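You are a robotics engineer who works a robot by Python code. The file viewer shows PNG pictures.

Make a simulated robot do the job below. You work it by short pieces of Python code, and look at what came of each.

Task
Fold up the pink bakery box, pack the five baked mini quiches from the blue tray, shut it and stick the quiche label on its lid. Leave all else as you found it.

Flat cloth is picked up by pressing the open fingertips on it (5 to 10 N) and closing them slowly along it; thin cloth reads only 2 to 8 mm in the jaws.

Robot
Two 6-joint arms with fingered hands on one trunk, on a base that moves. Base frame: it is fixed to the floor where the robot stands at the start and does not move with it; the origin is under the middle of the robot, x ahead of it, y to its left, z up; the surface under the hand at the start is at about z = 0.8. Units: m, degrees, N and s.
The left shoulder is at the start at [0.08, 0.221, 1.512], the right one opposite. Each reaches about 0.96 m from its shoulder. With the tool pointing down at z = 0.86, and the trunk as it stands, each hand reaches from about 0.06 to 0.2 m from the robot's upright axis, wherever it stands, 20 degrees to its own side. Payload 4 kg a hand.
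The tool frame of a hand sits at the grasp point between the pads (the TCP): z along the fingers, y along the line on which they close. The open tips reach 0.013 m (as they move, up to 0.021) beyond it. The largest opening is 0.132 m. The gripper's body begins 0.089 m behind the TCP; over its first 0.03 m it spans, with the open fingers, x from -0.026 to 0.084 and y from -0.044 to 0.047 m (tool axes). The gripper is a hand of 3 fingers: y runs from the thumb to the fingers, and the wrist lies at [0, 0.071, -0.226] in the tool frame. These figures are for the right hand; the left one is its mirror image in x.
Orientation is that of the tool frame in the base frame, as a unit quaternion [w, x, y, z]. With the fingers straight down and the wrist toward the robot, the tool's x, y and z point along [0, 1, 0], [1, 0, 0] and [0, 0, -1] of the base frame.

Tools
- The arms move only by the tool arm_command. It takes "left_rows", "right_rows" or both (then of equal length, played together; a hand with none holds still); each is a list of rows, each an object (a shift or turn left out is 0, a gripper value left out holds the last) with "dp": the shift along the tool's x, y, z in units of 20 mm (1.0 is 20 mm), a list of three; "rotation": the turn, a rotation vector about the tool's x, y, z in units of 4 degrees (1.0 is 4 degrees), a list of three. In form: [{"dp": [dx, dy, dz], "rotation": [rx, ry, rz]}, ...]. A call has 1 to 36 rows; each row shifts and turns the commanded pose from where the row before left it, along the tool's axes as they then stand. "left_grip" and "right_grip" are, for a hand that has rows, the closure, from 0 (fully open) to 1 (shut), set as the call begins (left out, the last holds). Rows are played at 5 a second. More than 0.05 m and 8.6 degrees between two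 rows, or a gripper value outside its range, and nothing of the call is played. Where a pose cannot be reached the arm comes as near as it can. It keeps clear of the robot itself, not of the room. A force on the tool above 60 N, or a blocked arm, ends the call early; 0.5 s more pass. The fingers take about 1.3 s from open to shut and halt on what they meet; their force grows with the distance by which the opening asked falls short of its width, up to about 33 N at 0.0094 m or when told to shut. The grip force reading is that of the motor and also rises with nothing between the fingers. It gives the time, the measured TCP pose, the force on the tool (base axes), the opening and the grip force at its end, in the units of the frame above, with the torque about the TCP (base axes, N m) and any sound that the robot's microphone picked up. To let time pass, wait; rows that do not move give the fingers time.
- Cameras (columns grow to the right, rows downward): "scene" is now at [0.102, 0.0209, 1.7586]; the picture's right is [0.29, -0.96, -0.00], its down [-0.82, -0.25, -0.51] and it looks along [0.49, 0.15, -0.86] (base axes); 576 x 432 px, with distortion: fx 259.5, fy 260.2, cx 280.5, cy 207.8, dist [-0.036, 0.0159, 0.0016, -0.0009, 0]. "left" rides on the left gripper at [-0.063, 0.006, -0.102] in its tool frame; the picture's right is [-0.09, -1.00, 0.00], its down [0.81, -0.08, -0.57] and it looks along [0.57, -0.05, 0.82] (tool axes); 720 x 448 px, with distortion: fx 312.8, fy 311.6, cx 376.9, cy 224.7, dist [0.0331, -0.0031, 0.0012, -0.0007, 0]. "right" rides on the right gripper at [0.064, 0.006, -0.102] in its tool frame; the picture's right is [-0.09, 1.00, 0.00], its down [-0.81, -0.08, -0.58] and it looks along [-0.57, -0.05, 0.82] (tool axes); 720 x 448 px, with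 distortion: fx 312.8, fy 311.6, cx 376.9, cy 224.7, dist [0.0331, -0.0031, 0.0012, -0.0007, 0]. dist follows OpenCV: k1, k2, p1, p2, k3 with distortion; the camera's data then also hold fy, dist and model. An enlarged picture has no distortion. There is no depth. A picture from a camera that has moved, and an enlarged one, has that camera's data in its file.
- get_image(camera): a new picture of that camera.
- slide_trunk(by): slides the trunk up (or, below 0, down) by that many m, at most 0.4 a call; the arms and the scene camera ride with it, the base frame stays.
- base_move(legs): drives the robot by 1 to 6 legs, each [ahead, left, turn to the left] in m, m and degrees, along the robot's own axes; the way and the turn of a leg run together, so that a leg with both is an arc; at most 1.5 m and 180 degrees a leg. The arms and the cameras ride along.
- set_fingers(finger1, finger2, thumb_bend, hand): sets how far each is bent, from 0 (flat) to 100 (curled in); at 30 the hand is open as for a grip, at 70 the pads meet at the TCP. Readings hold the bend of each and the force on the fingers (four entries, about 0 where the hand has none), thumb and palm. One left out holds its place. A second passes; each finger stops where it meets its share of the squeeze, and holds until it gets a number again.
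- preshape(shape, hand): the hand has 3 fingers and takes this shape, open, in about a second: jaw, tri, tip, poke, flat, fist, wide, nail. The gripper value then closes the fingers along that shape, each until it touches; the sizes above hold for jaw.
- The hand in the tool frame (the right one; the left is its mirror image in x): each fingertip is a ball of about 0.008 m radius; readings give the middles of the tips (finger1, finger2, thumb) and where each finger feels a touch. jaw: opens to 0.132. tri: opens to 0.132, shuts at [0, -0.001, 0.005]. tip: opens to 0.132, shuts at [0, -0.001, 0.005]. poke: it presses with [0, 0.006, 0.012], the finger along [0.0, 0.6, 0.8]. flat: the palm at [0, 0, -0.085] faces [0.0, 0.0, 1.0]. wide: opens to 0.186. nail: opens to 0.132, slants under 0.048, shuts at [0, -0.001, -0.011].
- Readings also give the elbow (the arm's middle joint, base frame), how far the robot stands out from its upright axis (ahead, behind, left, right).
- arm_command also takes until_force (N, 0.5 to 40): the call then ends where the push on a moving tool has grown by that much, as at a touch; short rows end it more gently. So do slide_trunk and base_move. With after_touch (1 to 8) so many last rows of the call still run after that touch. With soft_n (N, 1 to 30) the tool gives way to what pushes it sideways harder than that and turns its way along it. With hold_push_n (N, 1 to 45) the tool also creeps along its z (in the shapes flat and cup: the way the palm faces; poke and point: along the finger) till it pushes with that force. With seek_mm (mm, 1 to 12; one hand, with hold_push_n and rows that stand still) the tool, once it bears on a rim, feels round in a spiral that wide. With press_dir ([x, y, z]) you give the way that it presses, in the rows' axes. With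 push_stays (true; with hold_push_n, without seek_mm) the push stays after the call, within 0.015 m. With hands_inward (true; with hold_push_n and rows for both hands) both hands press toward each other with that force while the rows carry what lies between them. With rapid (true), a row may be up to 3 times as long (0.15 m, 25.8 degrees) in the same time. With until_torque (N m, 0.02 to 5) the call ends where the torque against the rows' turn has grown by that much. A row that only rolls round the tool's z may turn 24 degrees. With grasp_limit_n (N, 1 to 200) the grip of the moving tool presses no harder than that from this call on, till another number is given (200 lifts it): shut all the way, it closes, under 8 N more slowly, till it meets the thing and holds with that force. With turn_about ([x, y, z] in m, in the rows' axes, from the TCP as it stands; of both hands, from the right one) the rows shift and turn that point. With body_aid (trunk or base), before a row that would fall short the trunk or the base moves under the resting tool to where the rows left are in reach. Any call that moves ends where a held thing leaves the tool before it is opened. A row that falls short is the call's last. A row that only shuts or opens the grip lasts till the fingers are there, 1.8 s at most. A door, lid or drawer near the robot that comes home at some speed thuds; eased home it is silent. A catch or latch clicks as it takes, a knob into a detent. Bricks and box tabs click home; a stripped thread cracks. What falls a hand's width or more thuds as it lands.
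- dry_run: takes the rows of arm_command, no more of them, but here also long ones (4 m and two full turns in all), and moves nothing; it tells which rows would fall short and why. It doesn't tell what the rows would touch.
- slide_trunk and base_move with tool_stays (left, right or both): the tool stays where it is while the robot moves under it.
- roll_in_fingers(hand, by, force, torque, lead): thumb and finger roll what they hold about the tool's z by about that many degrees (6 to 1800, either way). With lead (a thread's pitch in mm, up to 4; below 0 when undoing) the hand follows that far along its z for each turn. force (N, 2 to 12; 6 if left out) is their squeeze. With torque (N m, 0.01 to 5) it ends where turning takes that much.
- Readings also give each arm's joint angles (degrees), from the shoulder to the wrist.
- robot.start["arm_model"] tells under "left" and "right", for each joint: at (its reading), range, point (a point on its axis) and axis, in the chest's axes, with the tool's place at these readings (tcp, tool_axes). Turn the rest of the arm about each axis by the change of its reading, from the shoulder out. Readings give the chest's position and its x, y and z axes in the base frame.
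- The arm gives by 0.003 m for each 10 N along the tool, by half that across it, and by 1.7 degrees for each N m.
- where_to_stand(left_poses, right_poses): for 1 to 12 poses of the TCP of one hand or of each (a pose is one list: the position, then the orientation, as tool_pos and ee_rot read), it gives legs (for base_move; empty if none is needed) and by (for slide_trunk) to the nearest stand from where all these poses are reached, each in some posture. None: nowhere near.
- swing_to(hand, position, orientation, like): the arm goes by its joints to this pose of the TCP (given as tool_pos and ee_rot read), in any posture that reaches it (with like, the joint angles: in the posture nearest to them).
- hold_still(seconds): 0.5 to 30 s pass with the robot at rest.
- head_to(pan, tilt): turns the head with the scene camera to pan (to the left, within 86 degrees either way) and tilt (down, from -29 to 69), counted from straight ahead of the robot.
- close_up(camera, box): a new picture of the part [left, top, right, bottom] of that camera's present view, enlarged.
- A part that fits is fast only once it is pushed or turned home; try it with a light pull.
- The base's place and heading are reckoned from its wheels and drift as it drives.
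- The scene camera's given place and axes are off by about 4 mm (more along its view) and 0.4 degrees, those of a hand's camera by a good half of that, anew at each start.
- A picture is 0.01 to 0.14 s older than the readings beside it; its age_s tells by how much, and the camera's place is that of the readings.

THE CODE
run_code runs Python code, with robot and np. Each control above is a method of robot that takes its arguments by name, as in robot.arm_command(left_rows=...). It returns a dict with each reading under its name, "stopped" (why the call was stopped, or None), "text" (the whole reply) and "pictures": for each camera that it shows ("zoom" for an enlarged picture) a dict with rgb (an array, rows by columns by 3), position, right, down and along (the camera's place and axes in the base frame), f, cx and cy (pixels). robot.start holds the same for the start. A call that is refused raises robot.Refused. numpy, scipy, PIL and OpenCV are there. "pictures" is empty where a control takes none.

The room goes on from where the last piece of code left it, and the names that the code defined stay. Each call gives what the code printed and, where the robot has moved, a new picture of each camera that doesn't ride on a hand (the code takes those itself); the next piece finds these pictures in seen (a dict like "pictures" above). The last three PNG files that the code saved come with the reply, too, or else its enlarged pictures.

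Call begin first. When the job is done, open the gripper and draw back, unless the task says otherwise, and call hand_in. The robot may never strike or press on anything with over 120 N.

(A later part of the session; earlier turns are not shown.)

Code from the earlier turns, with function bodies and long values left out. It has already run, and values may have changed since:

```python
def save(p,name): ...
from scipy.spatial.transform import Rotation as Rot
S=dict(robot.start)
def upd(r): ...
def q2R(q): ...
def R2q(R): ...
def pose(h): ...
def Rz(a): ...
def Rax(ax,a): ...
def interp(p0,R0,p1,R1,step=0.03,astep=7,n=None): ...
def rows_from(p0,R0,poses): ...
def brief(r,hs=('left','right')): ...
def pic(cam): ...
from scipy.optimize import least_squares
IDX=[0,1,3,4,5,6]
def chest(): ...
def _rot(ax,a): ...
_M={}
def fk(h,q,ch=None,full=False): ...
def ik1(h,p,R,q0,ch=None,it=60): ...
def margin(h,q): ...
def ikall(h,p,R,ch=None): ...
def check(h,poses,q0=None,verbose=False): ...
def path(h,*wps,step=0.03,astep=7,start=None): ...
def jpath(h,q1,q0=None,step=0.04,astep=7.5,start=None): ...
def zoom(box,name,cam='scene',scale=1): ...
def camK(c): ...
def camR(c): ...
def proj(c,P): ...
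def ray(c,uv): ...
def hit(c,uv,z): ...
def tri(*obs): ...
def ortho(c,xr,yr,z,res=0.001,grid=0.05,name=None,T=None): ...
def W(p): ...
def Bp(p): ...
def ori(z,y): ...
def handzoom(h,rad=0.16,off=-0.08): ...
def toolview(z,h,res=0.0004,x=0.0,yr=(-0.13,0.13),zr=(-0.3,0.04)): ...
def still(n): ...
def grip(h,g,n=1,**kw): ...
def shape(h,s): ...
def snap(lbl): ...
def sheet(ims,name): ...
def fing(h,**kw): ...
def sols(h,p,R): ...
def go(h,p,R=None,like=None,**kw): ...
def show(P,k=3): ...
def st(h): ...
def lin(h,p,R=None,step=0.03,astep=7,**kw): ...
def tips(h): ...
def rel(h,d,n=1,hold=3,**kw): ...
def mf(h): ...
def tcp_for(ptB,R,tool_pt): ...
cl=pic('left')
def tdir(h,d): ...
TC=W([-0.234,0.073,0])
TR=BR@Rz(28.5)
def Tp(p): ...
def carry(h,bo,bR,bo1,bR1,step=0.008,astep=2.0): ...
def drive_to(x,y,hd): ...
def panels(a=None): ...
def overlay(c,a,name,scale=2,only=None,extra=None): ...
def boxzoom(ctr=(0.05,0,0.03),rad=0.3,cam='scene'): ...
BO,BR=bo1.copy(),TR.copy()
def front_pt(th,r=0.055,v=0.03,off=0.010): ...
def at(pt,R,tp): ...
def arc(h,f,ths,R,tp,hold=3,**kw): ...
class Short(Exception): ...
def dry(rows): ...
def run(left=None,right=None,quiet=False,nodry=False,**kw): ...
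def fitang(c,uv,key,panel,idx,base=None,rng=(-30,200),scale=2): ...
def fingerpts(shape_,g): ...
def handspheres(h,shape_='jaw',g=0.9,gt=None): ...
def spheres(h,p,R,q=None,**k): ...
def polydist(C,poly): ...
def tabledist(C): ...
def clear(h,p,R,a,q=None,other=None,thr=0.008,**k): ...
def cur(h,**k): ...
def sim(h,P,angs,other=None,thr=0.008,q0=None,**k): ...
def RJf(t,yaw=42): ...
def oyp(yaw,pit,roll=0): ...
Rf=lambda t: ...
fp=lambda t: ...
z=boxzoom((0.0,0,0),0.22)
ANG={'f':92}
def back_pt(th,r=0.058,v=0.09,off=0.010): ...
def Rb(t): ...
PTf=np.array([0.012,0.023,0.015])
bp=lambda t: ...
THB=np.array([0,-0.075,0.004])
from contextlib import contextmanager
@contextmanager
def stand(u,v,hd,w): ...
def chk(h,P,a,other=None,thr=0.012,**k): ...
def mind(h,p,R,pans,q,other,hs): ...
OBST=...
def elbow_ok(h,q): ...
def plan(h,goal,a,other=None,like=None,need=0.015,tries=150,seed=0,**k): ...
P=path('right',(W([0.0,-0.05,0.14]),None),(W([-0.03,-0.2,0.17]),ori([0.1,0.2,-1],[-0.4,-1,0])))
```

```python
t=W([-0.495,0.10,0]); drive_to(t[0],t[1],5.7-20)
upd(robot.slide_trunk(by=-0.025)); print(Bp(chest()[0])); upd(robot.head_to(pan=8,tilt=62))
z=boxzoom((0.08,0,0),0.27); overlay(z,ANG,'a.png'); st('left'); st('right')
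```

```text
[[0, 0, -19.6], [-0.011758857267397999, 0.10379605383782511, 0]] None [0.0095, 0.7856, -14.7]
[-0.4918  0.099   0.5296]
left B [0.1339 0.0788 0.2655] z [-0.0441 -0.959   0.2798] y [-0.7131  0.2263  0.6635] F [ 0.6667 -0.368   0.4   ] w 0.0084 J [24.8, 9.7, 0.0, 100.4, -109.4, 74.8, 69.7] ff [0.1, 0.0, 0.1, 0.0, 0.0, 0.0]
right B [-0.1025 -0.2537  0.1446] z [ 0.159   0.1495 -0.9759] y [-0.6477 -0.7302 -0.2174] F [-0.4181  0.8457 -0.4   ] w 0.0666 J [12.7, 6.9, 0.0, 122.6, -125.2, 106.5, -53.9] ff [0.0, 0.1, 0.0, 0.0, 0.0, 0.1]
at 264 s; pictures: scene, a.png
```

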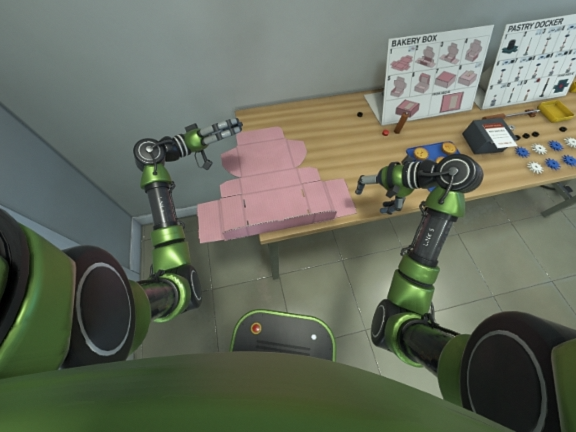

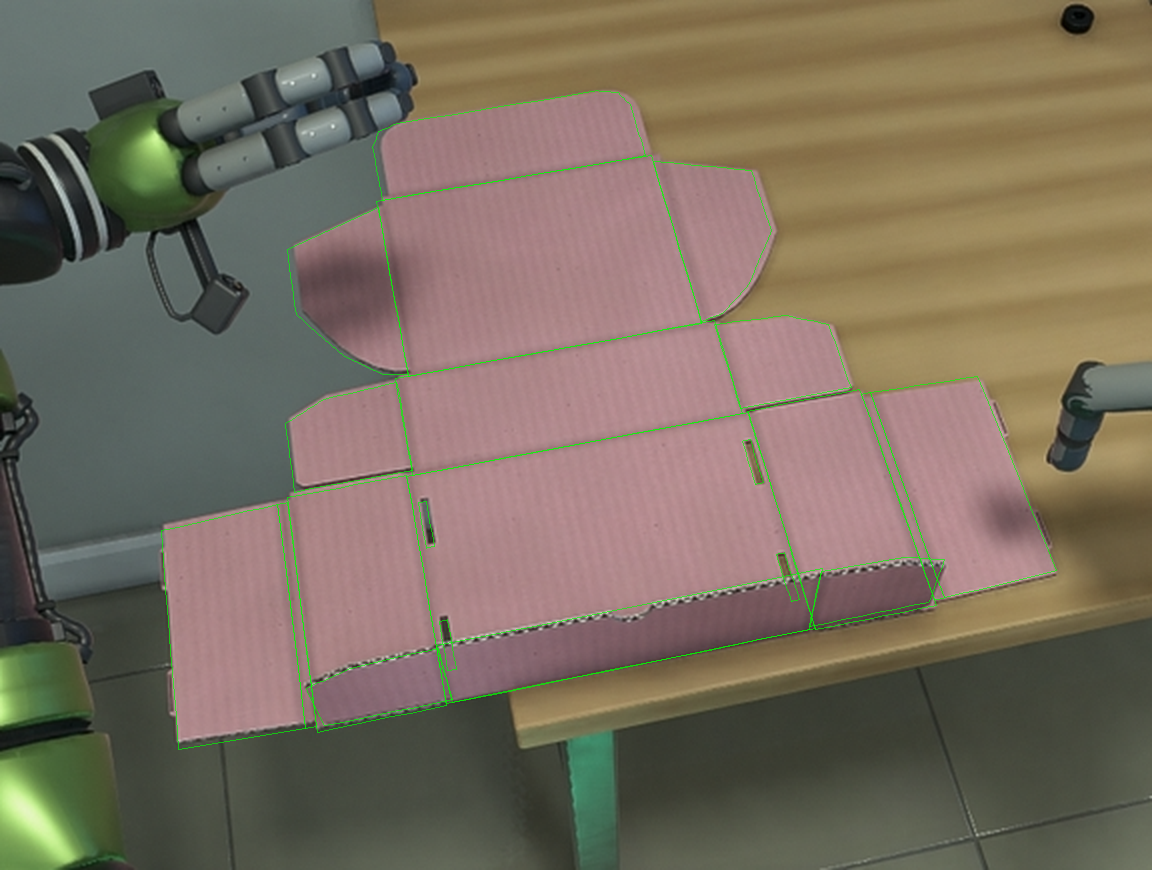

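```python
BR=BR@Rz(-0.5)
RS=ori([0.2,0.12,-1],[-1,-0.58,0]); ph=np.array([0.0,0.025,0.010])
print(sols('right',tcp_for(ph,RS,THB),RS), clear('right',*at(ph,RS,THB),dict(ANG,b=125),thr=0.015,g=0))
grip('right',0)
P=plan('right',at(ph+[0,0,0.09],RS,THB),ANG,cur('left',g=0.9),g=0); run(right=P,quiet=True)
run(right=path('right',at(ph+[0,0,0.008],RS,THB),step=0.02),quiet=True)
r=run(right=path('right',at(ph-[0,0,0.008],RS,THB),step=0.002),until_force=4,quiet=True)
r=upd(robot.arm_command(right_rows=still(8),hold_push_n=16,press_dir=tdir('right',[0,0,-1]))); st('right'); print(tips('right'),r.get('right_touch'))
shape('left','jaw'); shape('left','flat')
p0=bp(-14)+[0,0.12,-0.005]
P=plan('left',at(p0,Rb(0),PTf),ANG,cur('right',g=0),shape_='flat'); show(P)
```

```text
[[-31, -6, 0, 111, 19, -54, 157], [-31, -6, 0, 111, -161, 54, -23]] tipthb/base:0 tipthb/table:2 thb2/base:5 palm/f:5 thb2/table:7 tipfin/table:12 fin1/table:12 fin2/table:12 thb0/f:14
plan right try 0 rows 7 q1 [ -31.   -3.  122. -164.   69.  -17.] end clearance 0.036
right B [-0.063  -0.0122 -0.0078] z [ 0.2322  0.1382 -0.9628] y [-0.8353 -0.4788 -0.2702] F [-3.7754 -0.6605 15.5   ] w 0.1316 J [-31.1, -8.0, 0.0, 110.4, -159.6, 50.1, -24.1] ff [0.0, 0.1, 0.1, 0.1, 16.2, 0.0]
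[[-0.1172 -0.0573 -0.0326]
 [-0.1293 -0.0369 -0.0324]
 [ 0.0012  0.0252  0.0097]] [None, None, [-0.0005, -0.0755, 0.0099]]
Traceback (most recent call last):
  File "code57", line 12, in <module>
    P=plan('left',at(p0,Rb(0),PTf),ANG,cur('right',g=0),shape_='flat'); show(P)
  File "code55", line 22, in plan
    if not ss: raise Short('no IK')
               ^^^^^^^^^^^^^^^^^^^^
Short: no IK
at 274 s; pictures: scene
```

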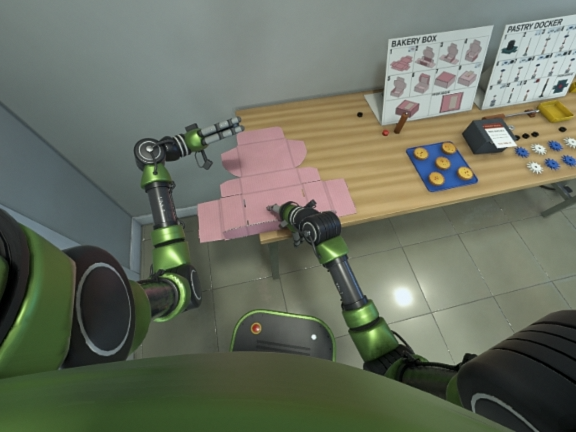

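```python
for dv,yaw in ((0.1,0),(0.1,8),(0.1,15),(0.105,20)):
    R=ori([np.sin(np.radians(yaw)),-np.cos(np.radians(yaw)),0],[-1,0,0]); p0=bp(-14)+[0,dv,-0.002]
    print(dv,yaw,sols('left',tcp_for(p0,R,PTf),R),clear('left',*at(p0,R,PTf),ANG,thr=0.015,shape_='flat'))
print(sols('left',tcp_for(bp(-14),Rb(0),PTf),Rb(0)))
```

```text
0.1 0 [] 
0.1 8 [[40, 21, 0, 32, 107, -68, 140], [40, 21, 0, 32, -73, 68, -40]] 
0.1 15 [[40, 14, 0, 44, 110, -61, 143], [40, 14, 0, 44, -70, 61, -37]] 
0.105 20 [[40, 9, 0, 50, 113, -56, 143], [40, 10, 0, 50, -67, 56, -37]] 
[[27, 25, 0, 27, 112, -65, 137], [27, 25, 0, 27, -68, 65, -43]]
at 274 s; pictures: none, as the robot has not moved
```

```python
R0=ori([np.sin(np.radians(12)),-np.cos(np.radians(12)),0],[-1,0,0]); p0=bp(-14)+[0,0.102,-0.002]
P=plan('left',at(p0,R0,PTf),ANG,cur('right',g=0),shape_='flat'); show(P)
run(left=P,quiet=True); st('left')
P=path('left',at(bp(-14),Rb(0),PTf),step=0.02); print(chk('left',P,ANG,None,thr=0.008,shape_='flat'))
run(left=P,quiet=True); st('left')
for a,b in((-14,10),(10,30)):
    arc('left',bp,np.linspace(a,b,6),Rb,PTf); print('  right F',BR.T@np.array(S['right_wrist_force']),S['left_fingertips'])
z=boxzoom((0.08,0,0.03),0.27); overlay(z,dict(ANG,b=30),'a.png')
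```

```text
plan left try 8 rows 14 q1 [ 40.  17.  40. -71.  64. -38.] end clearance 0.022
[[ 0.1643  0.1291  0.2438]
 [ 0.2063  0.2147  0.2045]
 [ 0.2214  0.2691  0.1392]
 [ 0.1917  0.2401  0.0468]
 [ 0.1522  0.2135 -0.0372]]
left B [ 0.1539  0.2114 -0.0366] z [ 0.2068 -0.9784  0.004 ] y [-0.9784 -0.2068  0.0006] F [0.6882 0.9415 0.3   ] w 0.0003 J [40.2, 16.1, 0.0, 40.9, -71.3, 63.9, -37.2] ff [0.0, 0.0, 0.0, 0.1, 0.0, 0.0]
(['5/6 [ 0.1558  0.107  -0.0352] tipfin/table:8'], array([ 27.2664,  24.9821,   0.    ,  26.3616, -68.3079,  64.9577, -43.3856]))
left B [ 0.1541  0.1086 -0.0365] z [ 0.0042 -1.     -0.0069] y [-1.     -0.0042 -0.0013] F [-0.6247 -0.2444 -0.1   ] w 0.0003 J [27.7, 22.2, 0.0, 31.6, -69.7, 64.2, -41.1] ff [0.0, 0.0, 0.0, 0.0, 0.0, 0.0]
10.0 None F [ 0.1095 -0.7831 -3.57  ] ff [0.0, 0.1, 0.0, 0.0, 0.0, 0.1] None None
  right F [-1.5028  1.1409 17.6   ] [[-0.0115, 0.0235, 0.0158], [0.0116, 0.026, 0.0159], [-0.0005, 0.0234, 0.0011]]
30.0 None F [ 2.4393  2.3084 -4.88  ] ff [0.0, 9.3, 0.0, 0.0, 0.0, 0.0] [None, [0.0131, 0.0268, -0.0057], None] None
  right F [-0.2354 -0.3802 16.7   ] [[-0.0122, 0.0236, 0.017], [0.0119, 0.0212, 0.016], [-0.0007, 0.0231, 0.0007]]
at 284 s; pictures: scene, a.png
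```

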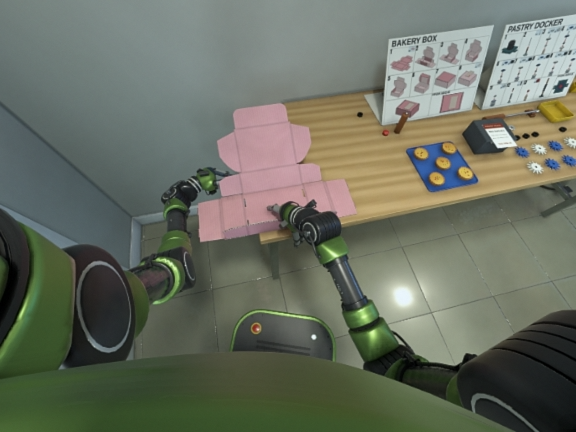

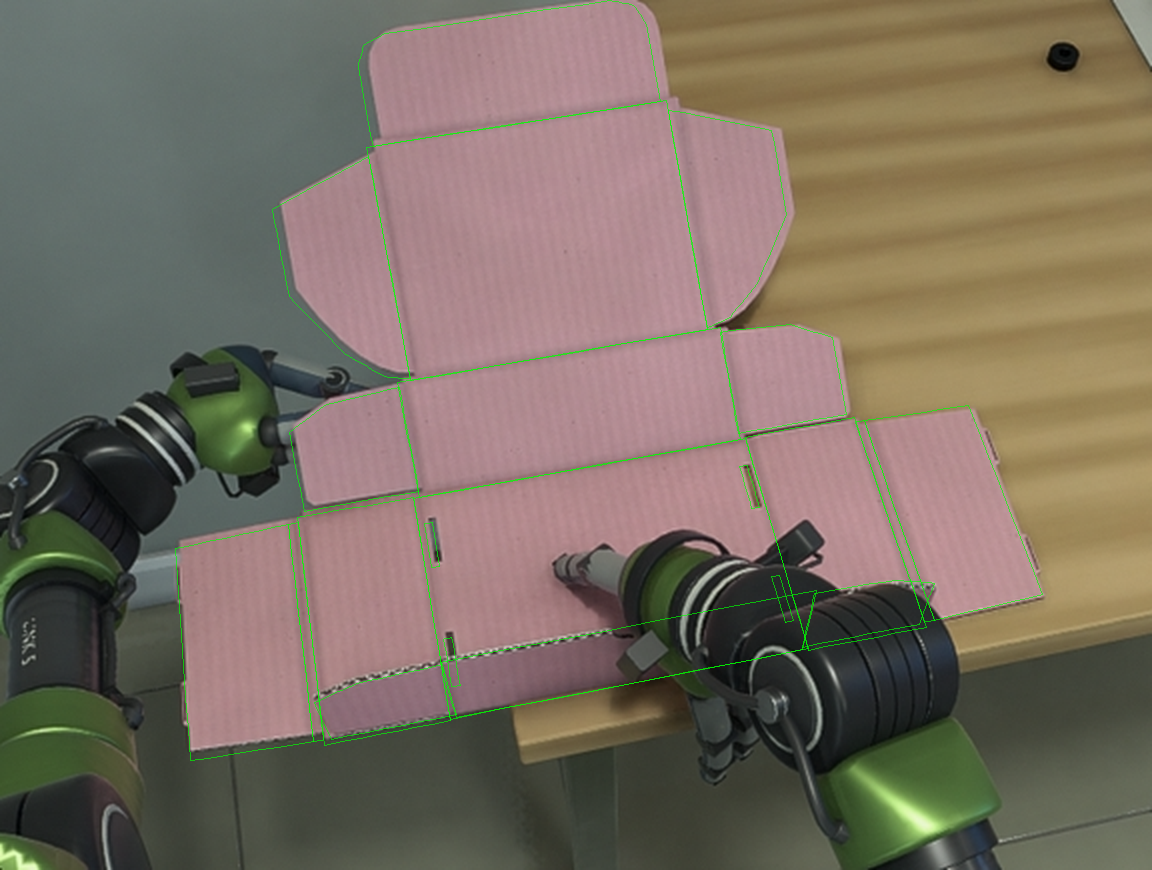

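```python
bp=lambda t:back_pt(t,r=0.060,v=float(np.interp(t,[25,30,55],[0.092,0.085,0.015])))
for a,b in((30,55),(55,75),(75,95)):
    arc('left',bp,np.linspace(a,b,9),Rb,PTf); print('  right F',BR.T@np.array(S['right_wrist_force']),S['left_fingertips'])
z=boxzoom((0.05,0,0.1),0.27); overlay(z,dict(ANG,b=95),'a.png'); save(pic('left'),'b.png')
```

```text
Traceback (most recent call last):
  File "code60", line 4, in <module>
    arc('left',bp,np.linspace(a,b,9),Rb,PTf); print('  right F',BR.T@np.array(S['right_wrist_force']),S['left_fingertips'])
    ~~~^^^^^^^^^^^^^^^^^^^^^^^^^^^^^^^^^^^^^
  File "code39", line 11, in arc
    r=run(**{h:P+[P[-1]]*hold},quiet=True,**kw)
  File "code40", line 25, in run
    if not any(k in kw for k in('until_force','until_torque')): raise Short(r['stopped'])
                                                                ^^^^^^^^^^^^^^^^^^^^^^^^^
Short: stopped in row 6 (left hand): the force on the tool passed its limit at 64 N (the readings are from after the stop); the commanded pose is now the measured one
at 286 s; hardest force stop 64 N; pictures: scene
```

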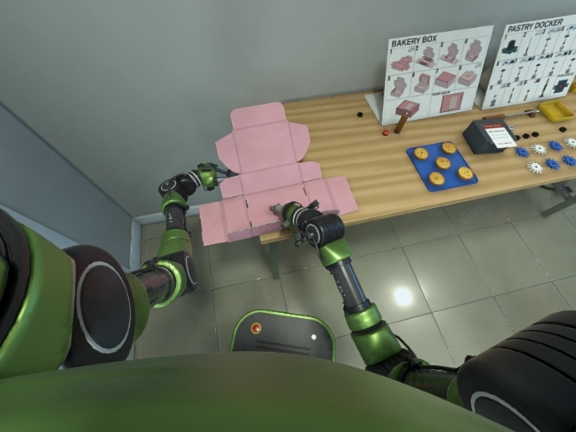

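```python
print(S['text'])
st('left'); print(tips('left'))
print(clear('left',*pose('left'),dict(ANG,b=35),thr=0.01,shape_='flat'))
for t in np.linspace(30,55,9): print(round(t),clear('left',*at(bp(t),Rb(t),PTf),dict(ANG,b=t),thr=0.004,shape_='flat'))
z=boxzoom((0.05,0,0.05),0.27); overlay(z,dict(ANG,b=35),'a.png'); save(pic('left'),'b.png')
```

```text
clock: 286.1
left_tool_pos: [0.6563, 0.8428, 0.8176]
left_ee_rot: [-0.467, -0.526, 0.532, -0.472]
left_wrist_force: [1.3, 15.7, -2.0]
left_torque: [0.27, -0.09, -0.38]
left_width: 0.0003
left_grip_force: 0.0
left_shape: flat
left_bend: [58.0, 58.0, 0.0]
left_finger forces: [22.3, 0.7, 0.1, 0.0, 0.1, 0.0]
left_fingertips: [[-0.0117, 0.0182, 0.0158], [0.0117, 0.02, 0.0163], [-0.0003, 0.0221, 0.0017]]
left_touch: [[-0.0129, 0.0235, 0.018], [0.0201, 0.0343, -0.0389], -]
left_joint angles: [26.3, 15.0, 0.0, 58.6, -86.5, 61.3, -20.9]
left_elbow: [0.2739, 1.0035, 0.9786]
right_tool_pos: [0.4515, 0.7122, 0.7976]
right_ee_rot: [-0.138, 0.872, -0.464, 0.069]
right_wrist_force: [-1.1, 1.3, 5.5]
right_torque: [0.22, -0.37, 0.11]
right_width: 0.1314
right_grip_force: 0.1
right_shape: jaw
right_bend: [30.0, 30.0, 30.0]
right_finger forces: [0.0, 0.1, 0.0, 0.0, 6.4, 0.0]
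right_fingertips: [[0.0122, 0.0736, 0.005], [-0.0115, 0.0739, 0.0049], [-0.0006, -0.0701, 0.0061]]
right_touch: [-, -, [0.0, -0.0682, 0.0129]]
right_joint angles: [-30.3, -9.1, 0.0, 111.5, -158.7, 48.1, -24.5]
right_elbow: [0.0082, 0.547, 0.9526]
left joints allow a turn about the tool's z of: [50.0, -140.0]
trunk travel left (down, up): [-0.583, 0.257]
robot x, y, heading: [0.0093, 0.7852, -14.7]
stands out: [0.631, 0.29, 0.481, 0.319]
chest position: [0.0098, 0.7835, 1.3304]
chest axes: [[0.9673, -0.2535, -0.0009], [0.2535, 0.9673, -0.0002], [0.0009, -0.0001, 1.0]]
head pan, tilt: [7.9, 62.0]
stops so far: 1, the hardest at 64 N
stopped in row 6 (left hand): the force on the tool passed its limit at 64 N (the readings are from after the stop); the commanded pose is now the measured one
left B [0.1556 0.0947 0.0176] z [-0.0903 -0.9888 -0.1188] y [-0.9957  0.0923 -0.0109] F [ 2.7176 15.5176 -2.    ] w 0.0003 J [26.3, 15.0, 0.0, 58.6, -86.5, 61.3, -20.9] ff [22.3, 0.7, 0.1, 0.0, 0.1, 0.0]
[[0.1363 0.0822 0.0039]
 [0.134  0.0791 0.0271]
 [0.1334 0.0951 0.0169]]
fin0/ebL:-8 fin1/ebL:-7 fin1/b:-4 fin2/b:-3 fin2/ebL:-1 tipfin/table:0 tipfin/b:0 fin2/table:5 fin2/lid:8 tipfin/lid:8
30 fin1/ebL:-3 fin0/ebL:-3 fin2/b:-1 fin2/ebL:-1 fin1/b:1 tipfin/table:1 tipfin/b:1
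33 tipfin/table:-6 fin1/ebL:-4 fin0/ebL:-4 fin1/b:-3 fin2/table:-2 fin2/b:-2 tipfin/b:1 fin2/ebL:3
36 fin0/ebL:-5 fin1/ebL:-4 fin1/b:-4 tipfin/table:-4 fin2/table:-3 fin2/b:-2 palm/ebL:-1 tipfin/b:1 wrist/iL:2
39 fin0/ebL:-5 palm/ebL:-5 fin1/ebL:-5 fin1/b:-5 fin2/b:-2 wrist/iL:-1 tipfin/table:-1 fin2/table:-0 tipfin/b:1
42 palm/ebL:-7 fin0/ebL:-6 fin1/b:-6 fin1/ebL:-5 fin2/b:-3 wrist/iL:-1 tipfin/b:1 tipfin/table:2 fin0/b:2 fin2/table:3
46 palm/ebL:-9 fin0/ebL:-7 fin1/b:-6 fin0/b:-5 fin2/b:-3 wrist/iL:-0 fin1/ebL:0 tipfin/b:1 fin1/lid:3 brk/dL:4
49 palm/ebL:-10 fin0/ebL:-7 fin0/b:-6 fin1/b:-6 brk/dL:-4 fin2/b:-3 fin0/lid:0 tipfin/b:1 fin0/dL:1 fin1/lid:2
52 palm/ebL:-10 fin0/ebL:-7 fin0/b:-7 fin1/b:-6 brk/dL:-6 fin2/b:-3 fin0/lid:-2 fin0/dL:-2 fin1/lid:0 tipfin/b:1
55 palm/ebL:-10 fin0/b:-6 fin1/b:-6 fin0/ebL:-6 fin0/lid:-5 fin0/dL:-4 fin2/b:-3 brk/dL:-3 fin1/lid:-1 palm/dL:-0
at 286 s; pictures: a.png, b.png
```

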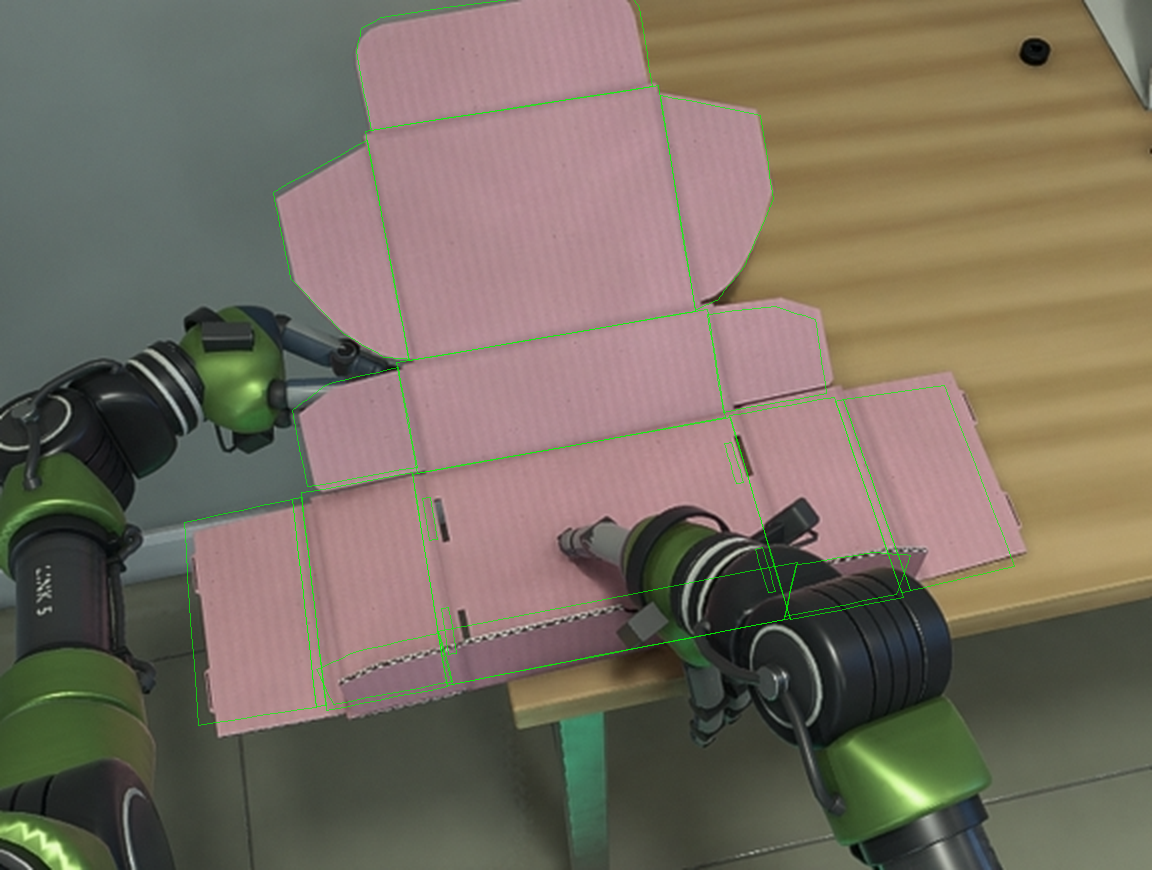

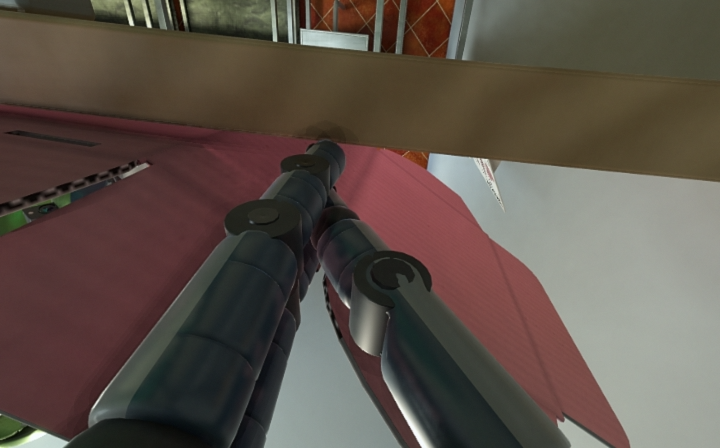

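```python
def fitpose(c,obs,scale=2,apply=True):
    "obs: list of ((px,py),(u,v,w)) in the displayed picture"
    global BO,BR
    def res(x):
        o=BO+BR@np.array([x[0],x[1],0]); R=BR@Rz(x[2])
        return np.concatenate([(proj(c,o+R@np.array(P))+0.5)*scale-np.array(uv) for uv,P in obs])
    s=least_squares(res,[0,0,0],x_scale=[0.01,0.01,1]); print('shift',s.x,'resid',np.round(s.fun,1))
    if apply: BO=BO+BR@np.array([s.x[0],s.x[1],0]); BR=BR@Rz(s.x[2])
rel('left',[0,0.005,0.004],n=2,hold=2); st('left')
r=upd(robot.arm_command(right_rows=still(8),hold_push_n=16,press_dir=tdir('right',[0,0,-1]))); st('right'); print(tips('right')[2])
z=boxzoom((0.0,0,0.02),0.2); overlay(z,dict(ANG,b=35),'a.png')
```

```text
left B [0.1545 0.0975 0.021 ] z [-0.0721 -0.9922 -0.1018] y [-0.9973  0.0728 -0.0029] F [ 0.9144  0.1176 -2.3   ] w 0.0003 J [26.2, 14.2, 0.0, 59.5, -85.7, 60.6, -20.3] ff [0.1, 0.7, 0.0, 0.0, 0.0, 0.0]
right B [-0.0568 -0.0127 -0.0118] z [ 0.2772  0.1536 -0.9484] y [-0.8307 -0.4578 -0.3169] F [-1.6931 -0.9505 15.1   ] w 0.1319 J [-30.4, -9.3, 0.0, 109.8, -157.8, 45.5, -25.6] ff [0.0, 0.0, 0.1, 0.1, 14.4, 0.3]
[0.0079 0.0225 0.0094]
at 290 s; pictures: scene, a.png
```

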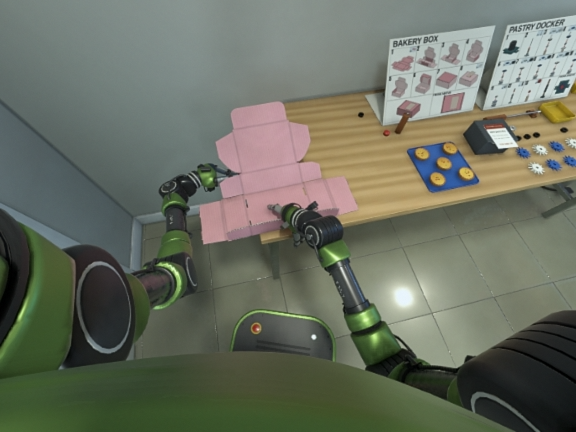

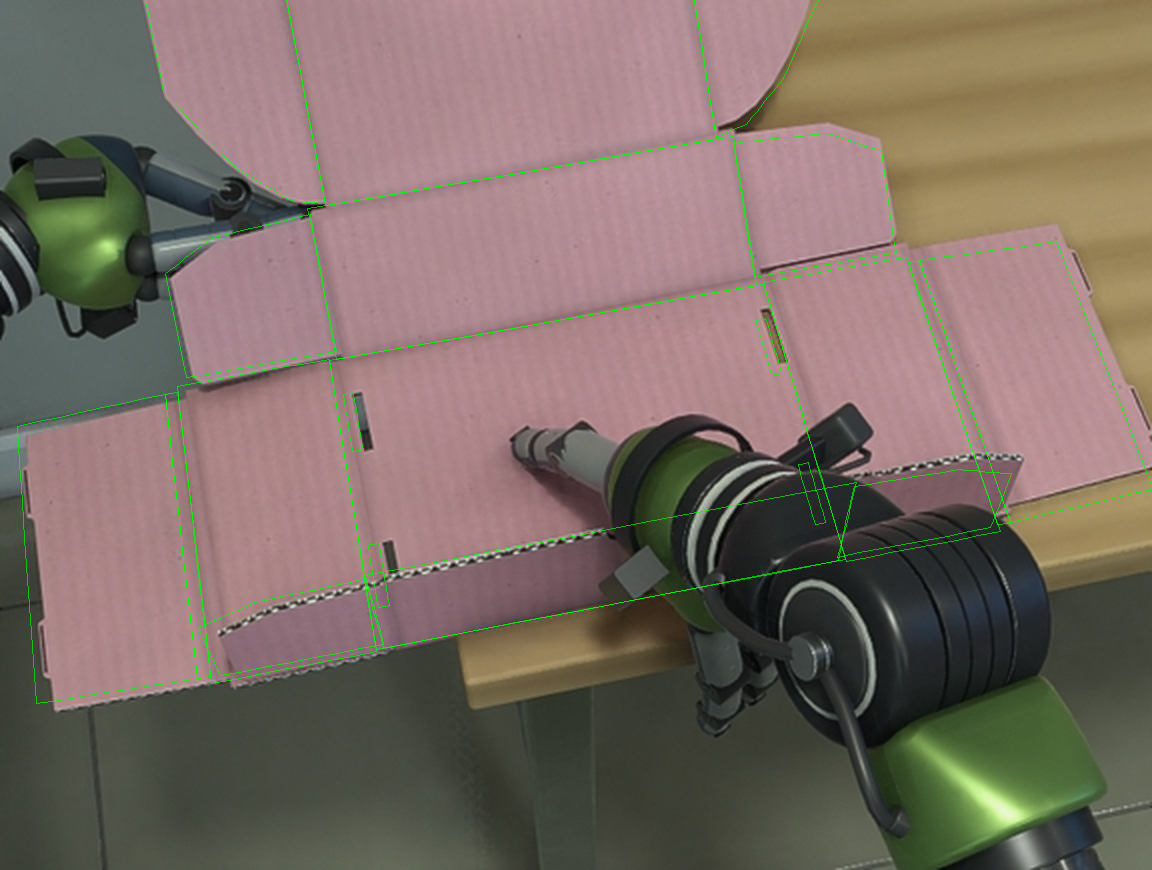

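```python
fitpose(z,[((364,421),(0.041,0.1025,0.001)),((775,336),(0.041,-0.1025,0.001)),((389,542),(-0.025,0.1025,0.001)),((1058,226),(0.0715,-0.26,0.002)),((56,709),(-0.0715,0.26,0.002))])
RS=ori([0.19,0.12,-1],[-1,-0.55,0])
run(right=path('right',at(tips('right')[2],RS,np.array(S['right_fingertips'][2])),astep=1.5),quiet=True)
r=rel('right',[0,0,0]); st('right'); print(mf('right'),clear('right',*pose('right'),dict(ANG,b=125),thr=0.015,g=0))
def Rb(t):
    pit=np.radians(np.interp(t,[25,45,110],[4,8,27])); yaw=np.radians(np.interp(t,[30,60],[-5,-15]))
    return ori([np.sin(yaw),-np.cos(pit),-np.sin(pit)],[-1,0,np.interp(t,[40,110],[0,-0.25])])
def bp(t):
    return back_pt(t,r=float(np.interp(t,[30,90,110],[0.064,0.064,0.058])),v=float(np.interp(t,[45,72],[0.094,0.03])))
def PTb(t): return np.array([float(np.interp(t,[85,115],[0.012,-0.006])),0.023,0.015])
ths=[35,40,45,50,55,60,70,80,90,100,110,120,127]
sim('left',[at(bp(t),Rb(t),PTb(t)) for t in ths],[dict(ANG,b=t) for t in ths],cur('right',g=0),thr=0.007,shape_='flat');
```

```text
shift [ 0.0023 -0.0062  1.5571] resid [-0.2 -0.1  1.2  0.5 -0.7  0.5  1.1 -1.8 -1.2  0.2]
right B [-0.0601 -0.0058 -0.0047] z [ 0.1914  0.1202 -0.9741] y [-0.8551 -0.4668 -0.2256] F [ 1.9405  1.0792 17.    ] w 0.1319 J [-30.3, -6.0, 0.0, 110.1, -160.0, 54.6, -23.5] ff [0.1, 0.0, 0.0, 0.0, 17.0, 0.0]
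[ 1.8381  0.9805 16.86  ] tipthb/base:-2 tipthb/table:0 palm/f:2 thb2/base:3 fin1/table:5 thb2/table:5 tipfin/table:6 fin2/table:6 fin0/f:13
0 [0.1597 0.1074 0.0189] [ 27  17  56 -86  62 -21]  fin1/ebL:-5 fin0/ebL:-3 fin2/ebL:-2 fin2/b:-1 tipfin/b:1 fin2/lid:5 tipfin/lid:5 fin2/dL:6 tipfin/ebL:6 tipfin/dL:6
1 [0.1574 0.1069 0.024 ] [ 27  17  57 -89  63 -19]  fin1/ebL:-5 fin2/ebL:-2 fin0/ebL:-1 fin2/b:-1 tipfin/b:1 fin2/lid:5 tipfin/lid:5 fin2/dL:5 tipfin/ebL:6 tipfin/dL:6
2 [0.1548 0.1063 0.0292] [ 27  17  58 -90  65 -18]  fin1/ebL:-3 fin2/ebL:-2 fin2/b:-1 tipfin/b:1 fin0/ebL:1 fin2/lid:5 tipfin/lid:5 fin2/dL:5 tipfin/ebL:6 tipfin/dL:6
3 [0.1517 0.0939 0.0342] [ 25  17  60 -92  65 -17]  fin1/ebL:-3 fin2/b:-2 fin1/b:-1 fin2/ebL:-1 tipfin/b:1 fin0/ebL:1 fin1/dL:3 fin2/lid:3 fin2/dL:3 tipfin/lid:5
4 [0.1483 0.0815 0.0389] [ 24  17  62 -93  64 -16]  fin1/b:-2 fin1/ebL:-2 fin2/b:-1 fin1/lid:-0 fin1/dL:0 tipfin/b:1 fin2/lid:2 fin0/ebL:4 fin2/dL:5 tipfin/lid:5
5 [0.1445 0.069  0.0432] [ 22  17  64 -95  64 -15]  fin1/b:-1 fin2/b:-1 fin1/lid:-1 fin1/dL:-0 fin1/ebL:1 tipfin/b:1 fin2/lid:1 fin0/dL:3 tipfin/lid:5 fin0/ebL:6
6 [0.1354 0.0454 0.0508] [ 19  14  70 -98  62 -12]  fin1/b:-1 fin2/b:-1 fin1/lid:-0 tipfin/b:1 fin2/lid:1 fin0/dL:4 fin0/lid:4 tipfin/lid:5 fin1/dL:5 fin0/b:7
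7 [0.1254 0.0407 0.0567] [  18   12   76 -102   61  -10]  fin2/b:0 fin1/b:0 fin1/lid:0 tipfin/b:1 fin2/lid:1 tipfin/lid:5 fin0/lid:6 fin0/dL:7
8 [0.1142 0.0397 0.0635] [  18   10   81 -105   62   -8]  fin2/b:0 tipfin/b:0 fin2/lid:1 fin1/lid:1 fin1/b:1 tipfin/lid:3
9 [0.1024 0.0373 0.0679] [  17    8   86 -109   62   -7]  tipfin/b:1 fin2/b:1 fin2/lid:1 tipfin/lid:2 fin1/lid:3 fin1/b:4
10 [0.0913 0.0344 0.0704] [  16    7   90 -112   63   -5]  tipfin/b:0 fin2/b:1 tipfin/lid:3 fin2/lid:3 fin1/b:5
11 [0.0807 0.0332 0.0704] [  16    5   92 -112   62   -5]  tipfin/b:-1 fin2/b:0 tipfin/lid:6 fin1/b:6 fin2/lid:7
12 [0.0742 0.0332 0.0675] [  15    4   92 -112   62   -5]  tipfin/b:-1 fin2/b:0 fin1/b:6
at 293 s; pictures: scene
```

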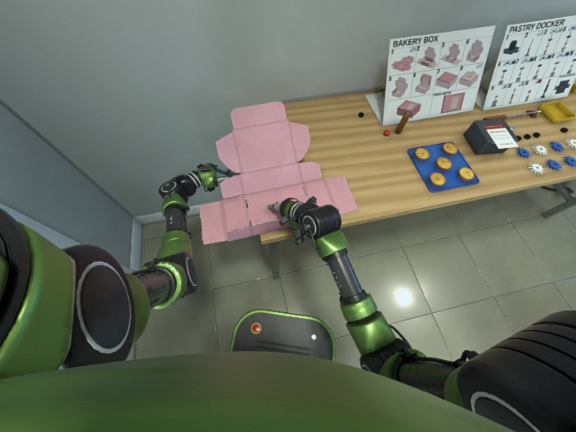

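```python
def guard(h,P,minclr=0.004,**k):
    n,c,r=handspheres(h,**k); p0,R0=pose(h); PP=[]
    for p,R in P:
        PP+=interp(p0,R0,p,R,step=0.004); p0,R0=p,R
    d=[(tabledist((c@R.T+p-BO)@BR)-r).min() for p,R in PP]
    if min(d[1:] or d)<min(minclr,d[0]-0.001): raise Short(f'table clearance {min(d)} at {np.argmin(d)}/{len(d)}')
def arc(h,f,ths,R,tp,hold=3,hk=None,lim=14,**kw):
    P=[at(f(t),R(t) if callable(R) else R,tp(t) if callable(tp) else tp) for t in ths]
    p,R0=pose(h); P=interp(p,R0,*P[0],step=0.01,astep=4)+P[1:]
    guard(h,P,**(hk or {}))
    r=run(**{h:P+[P[-1]]*hold},quiet=True,until_force=lim,**kw)
    o='right' if h=='left' else 'left'
    print(ths[-1],'F',mf(h) if hold>1 and not r['stopped'] else BR.T@np.array(S[h+'_wrist_force']),'ff',S[h+'_finger forces'],r.get(h+'_touch'),'| other F',np.round(BR.T@np.array(S[o+'_wrist_force']),1))
    if r['stopped']: raise Short(r['stopped'])
    return r
FL=dict(shape_='flat')
for a,b in((35,55),(55,75),(75,95)):
    arc('left',bp,np.linspace(a,b,9),Rb,PTb,hk=FL)
z=boxzoom((0.05,0,0.1),0.27); overlay(z,dict(ANG,b=95),'a.png')
```

```text
55.0 F [ 2.0103  2.1786 -2.62  ] ff [0.0, 0.1, 0.1, 0.1, 0.0, 0.0] None | other F [ 0.9 -0.3 18. ]
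75.0 F [ 2.5734  0.6417 -1.01  ] ff [0.0, 1.4, 0.0, 0.1, 0.0, 0.0] [None, [0.0159, 0.0315, -0.0449], None] | other F [ 1.3  0.1 16.7]
95.0 F [ 3.4078  0.8852 -1.47  ] ff [0.0, 0.0, 0.1, 0.1, 0.0, 0.1] None | other F [ 0.3 -0.6 17.3]
at 303 s; pictures: scene, a.png
```

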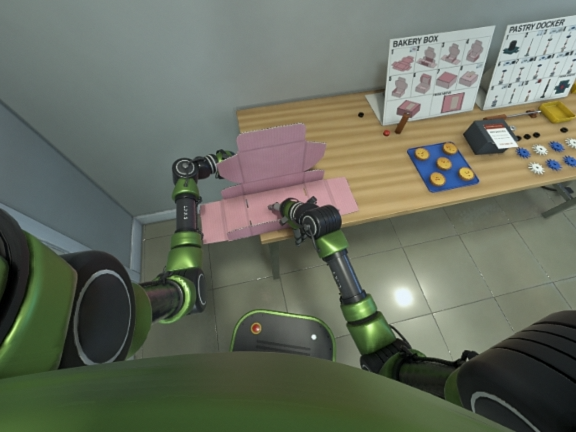

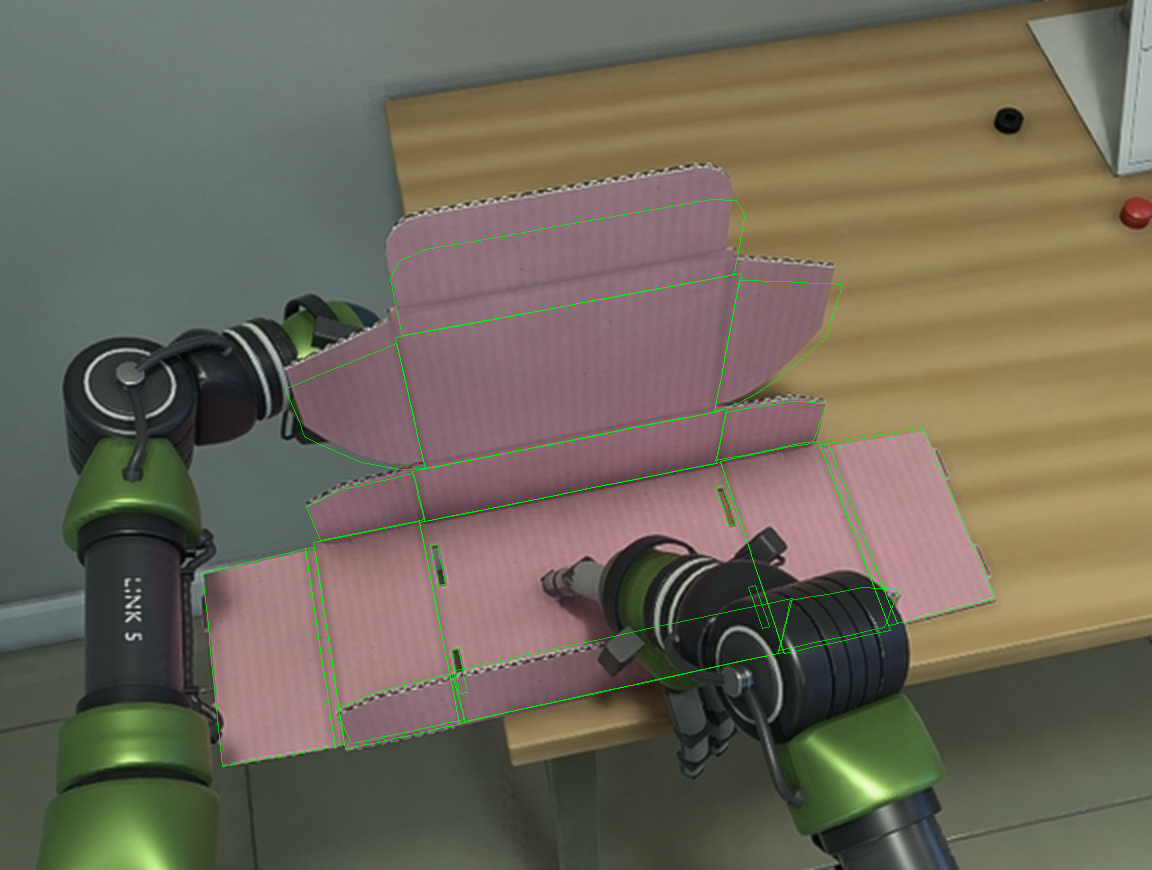

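```python
for a,b in((95,112),(112,126)):
    arc('left',bp,np.linspace(a,b,7),Rb,PTb,hk=FL)
z=boxzoom((0.03,0,0.1),0.27); overlay(z,dict(ANG,b=126),'a.png')
arc('left',bp,np.linspace(126,72,14),Rb,PTb,hk=FL)
z=boxzoom((0.05,0,0.1),0.27); overlay(z,dict(ANG,b=90),'b.png'); save(pic('left'),'c.png')
```

```text
112.0 F [ 4.3576 -0.0229 -0.53  ] ff [0.0, 0.0, 0.0, 0.1, 0.1, 0.1] None | other F [ 1.2  0.5 17.9]
126.0 F [ 3.9743 -0.0278  1.37  ] ff [9.5, 0.0, 0.0, 0.0, 0.0, 0.1] [[-0.0093, 0.0213, 0.0122], None, None] | other F [-0.9  0.2 16.7]
72.0 F [ 0.0976  0.0589 -0.15  ] ff [0.1, 0.1, 0.1, 0.0, 0.0, 0.1] None | other F [ 0.1 -0.  17.1]
at 311 s; pictures: scene, a.png, b.png, c.png
```

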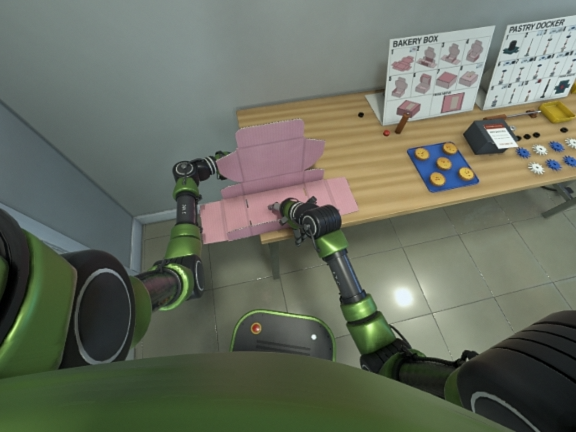

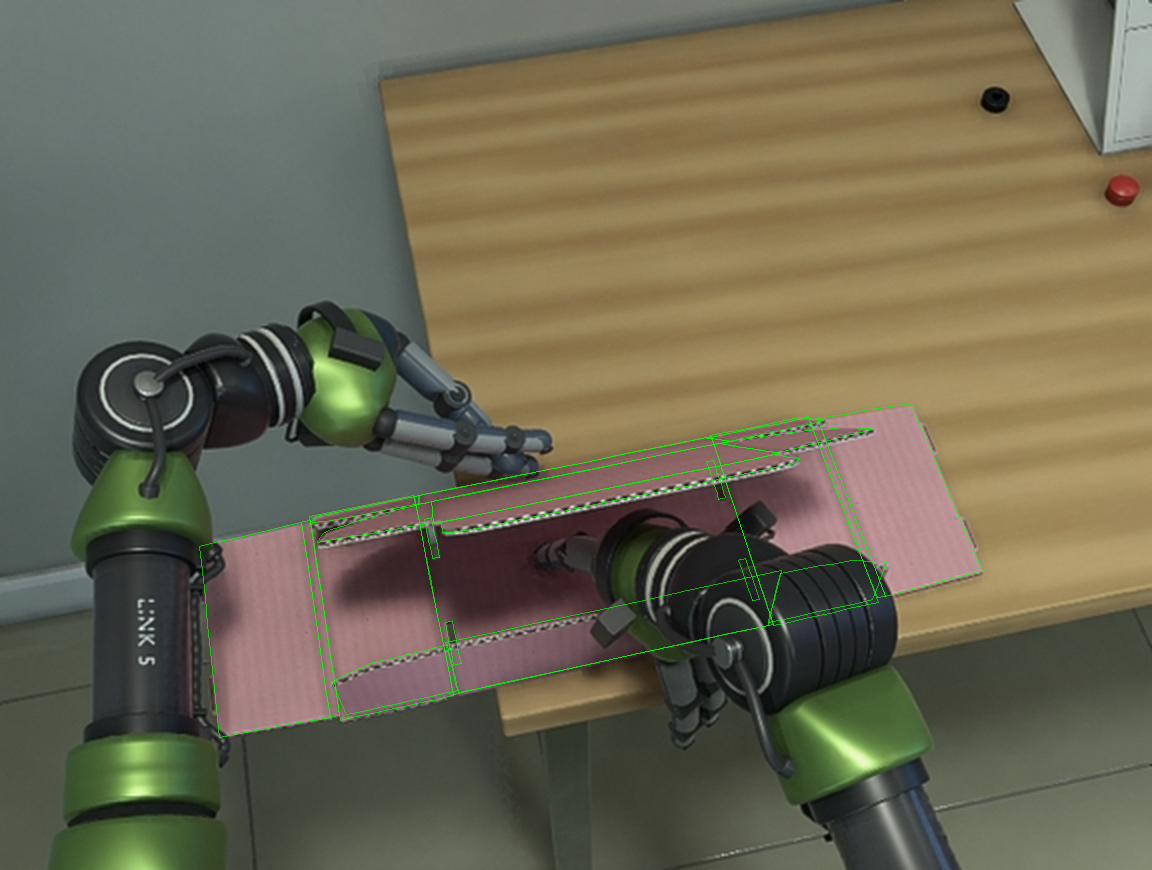

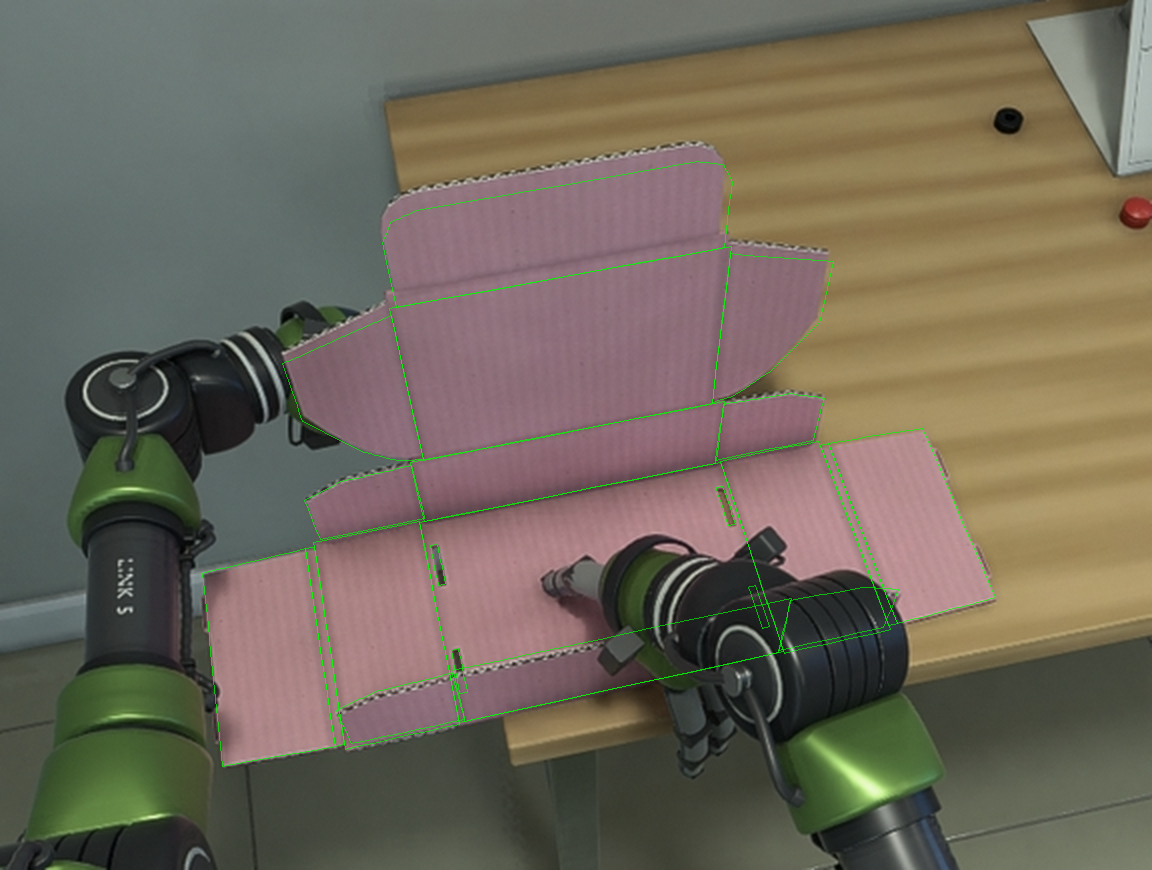

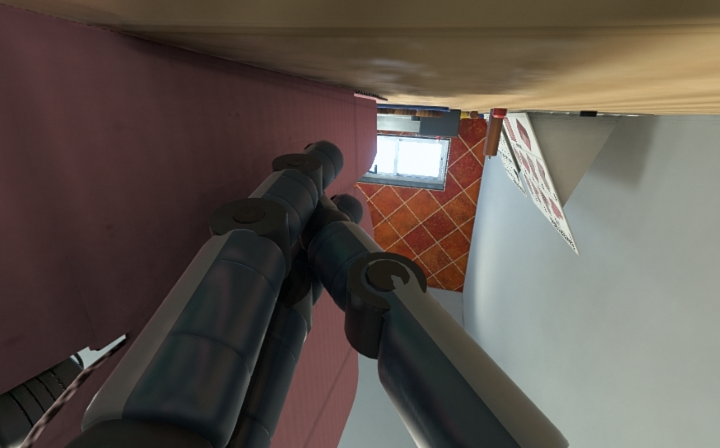

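```python
ANG={'f':91,'b':89,'lid':-1.5}
P=path('left',(pose('left')[0]+BR@np.array([0.012,0.17,0.02]),None)); print(chk('left',P,ANG,None,thr=0.006,**FL))
run(left=P,quiet=True)
def campose(h,campos,look,up=(0,0,1),roll=0):
    "tool pose that puts the hand camera at campos looking along look (box axes), tool y about up"
    sx=1 if h=='right' else -1
    al=np.array([-sx*0.57,-0.05,0.82]); al/=np.linalg.norm(al); yt=np.array([0,1,0.])-al*al[1]; yt/=np.linalg.norm(yt)
    Mt=np.array([np.cross(yt,al),yt,al]).T
    R=ori(look,up)@Rax([0,0,1],roll)@Mt.T
    return W(campos)-R@np.array([sx*0.0635,0.006,-0.102]),R
g=campose('left',[-0.07,0.33,0.09],[0.25,-1,-0.2]); print(Bp(g[0]),sols('left',Bp(g[0]),g[1]))
P=plan('left',g,ANG,cur('right',g=0),**FL); run(left=P,quiet=True)
shape('left','jaw')
cl=pic('left'); overlay(cl,ANG,'a.png',scale=1.6)
```

```text
([], array([ 38.553 ,  19.229 ,   0.    ,  66.5058, -99.5878,  81.3408, -14.2435]))
[-0.0473  0.2141  0.0671] []
Traceback (most recent call last):
  File "code66", line 13, in <module>
    P=plan('left',g,ANG,cur('right',g=0),**FL); run(left=P,quiet=True)
  File "code55", line 22, in plan
    if not ss: raise Short('no IK')
               ^^^^^^^^^^^^^^^^^^^^
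Short: no IK
at 313 s; pictures: scene
```

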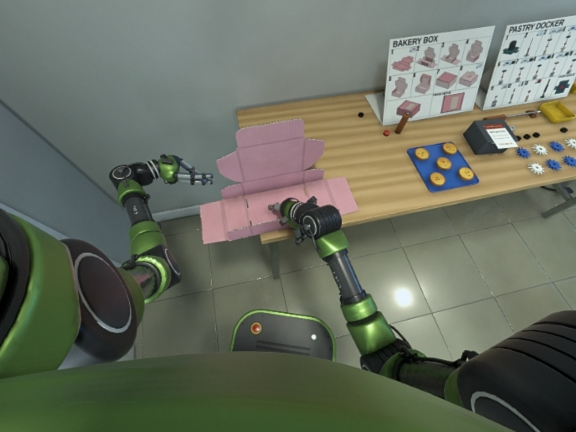

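```python
g=campose('left',[-0.06,0.36,0.10],[0.1,-1,-0.25],up=(-1,0,0.3)); print(Bp(g[0]),sols('left',Bp(g[0]),g[1]),clear('left',*g,ANG,thr=0.02,g=0))
P=plan('left',g,ANG,cur('right',g=0),**FL); run(left=P,quiet=True)
shape('left','jaw')
cl=pic('left'); overlay(cl,ANG,'a.png',scale=1.6)
```

```text
[-0.0501  0.2452  0.0653] [[43, -15, 0, 126, 38, -88, -168], [43, -15, 0, 126, -142, 88, 12]] 
plan left try 0 rows 7 q1 [  43.  -15.  126. -142.   88.   12.] end clearance 0.039
at 316 s; pictures: scene, a.png
```

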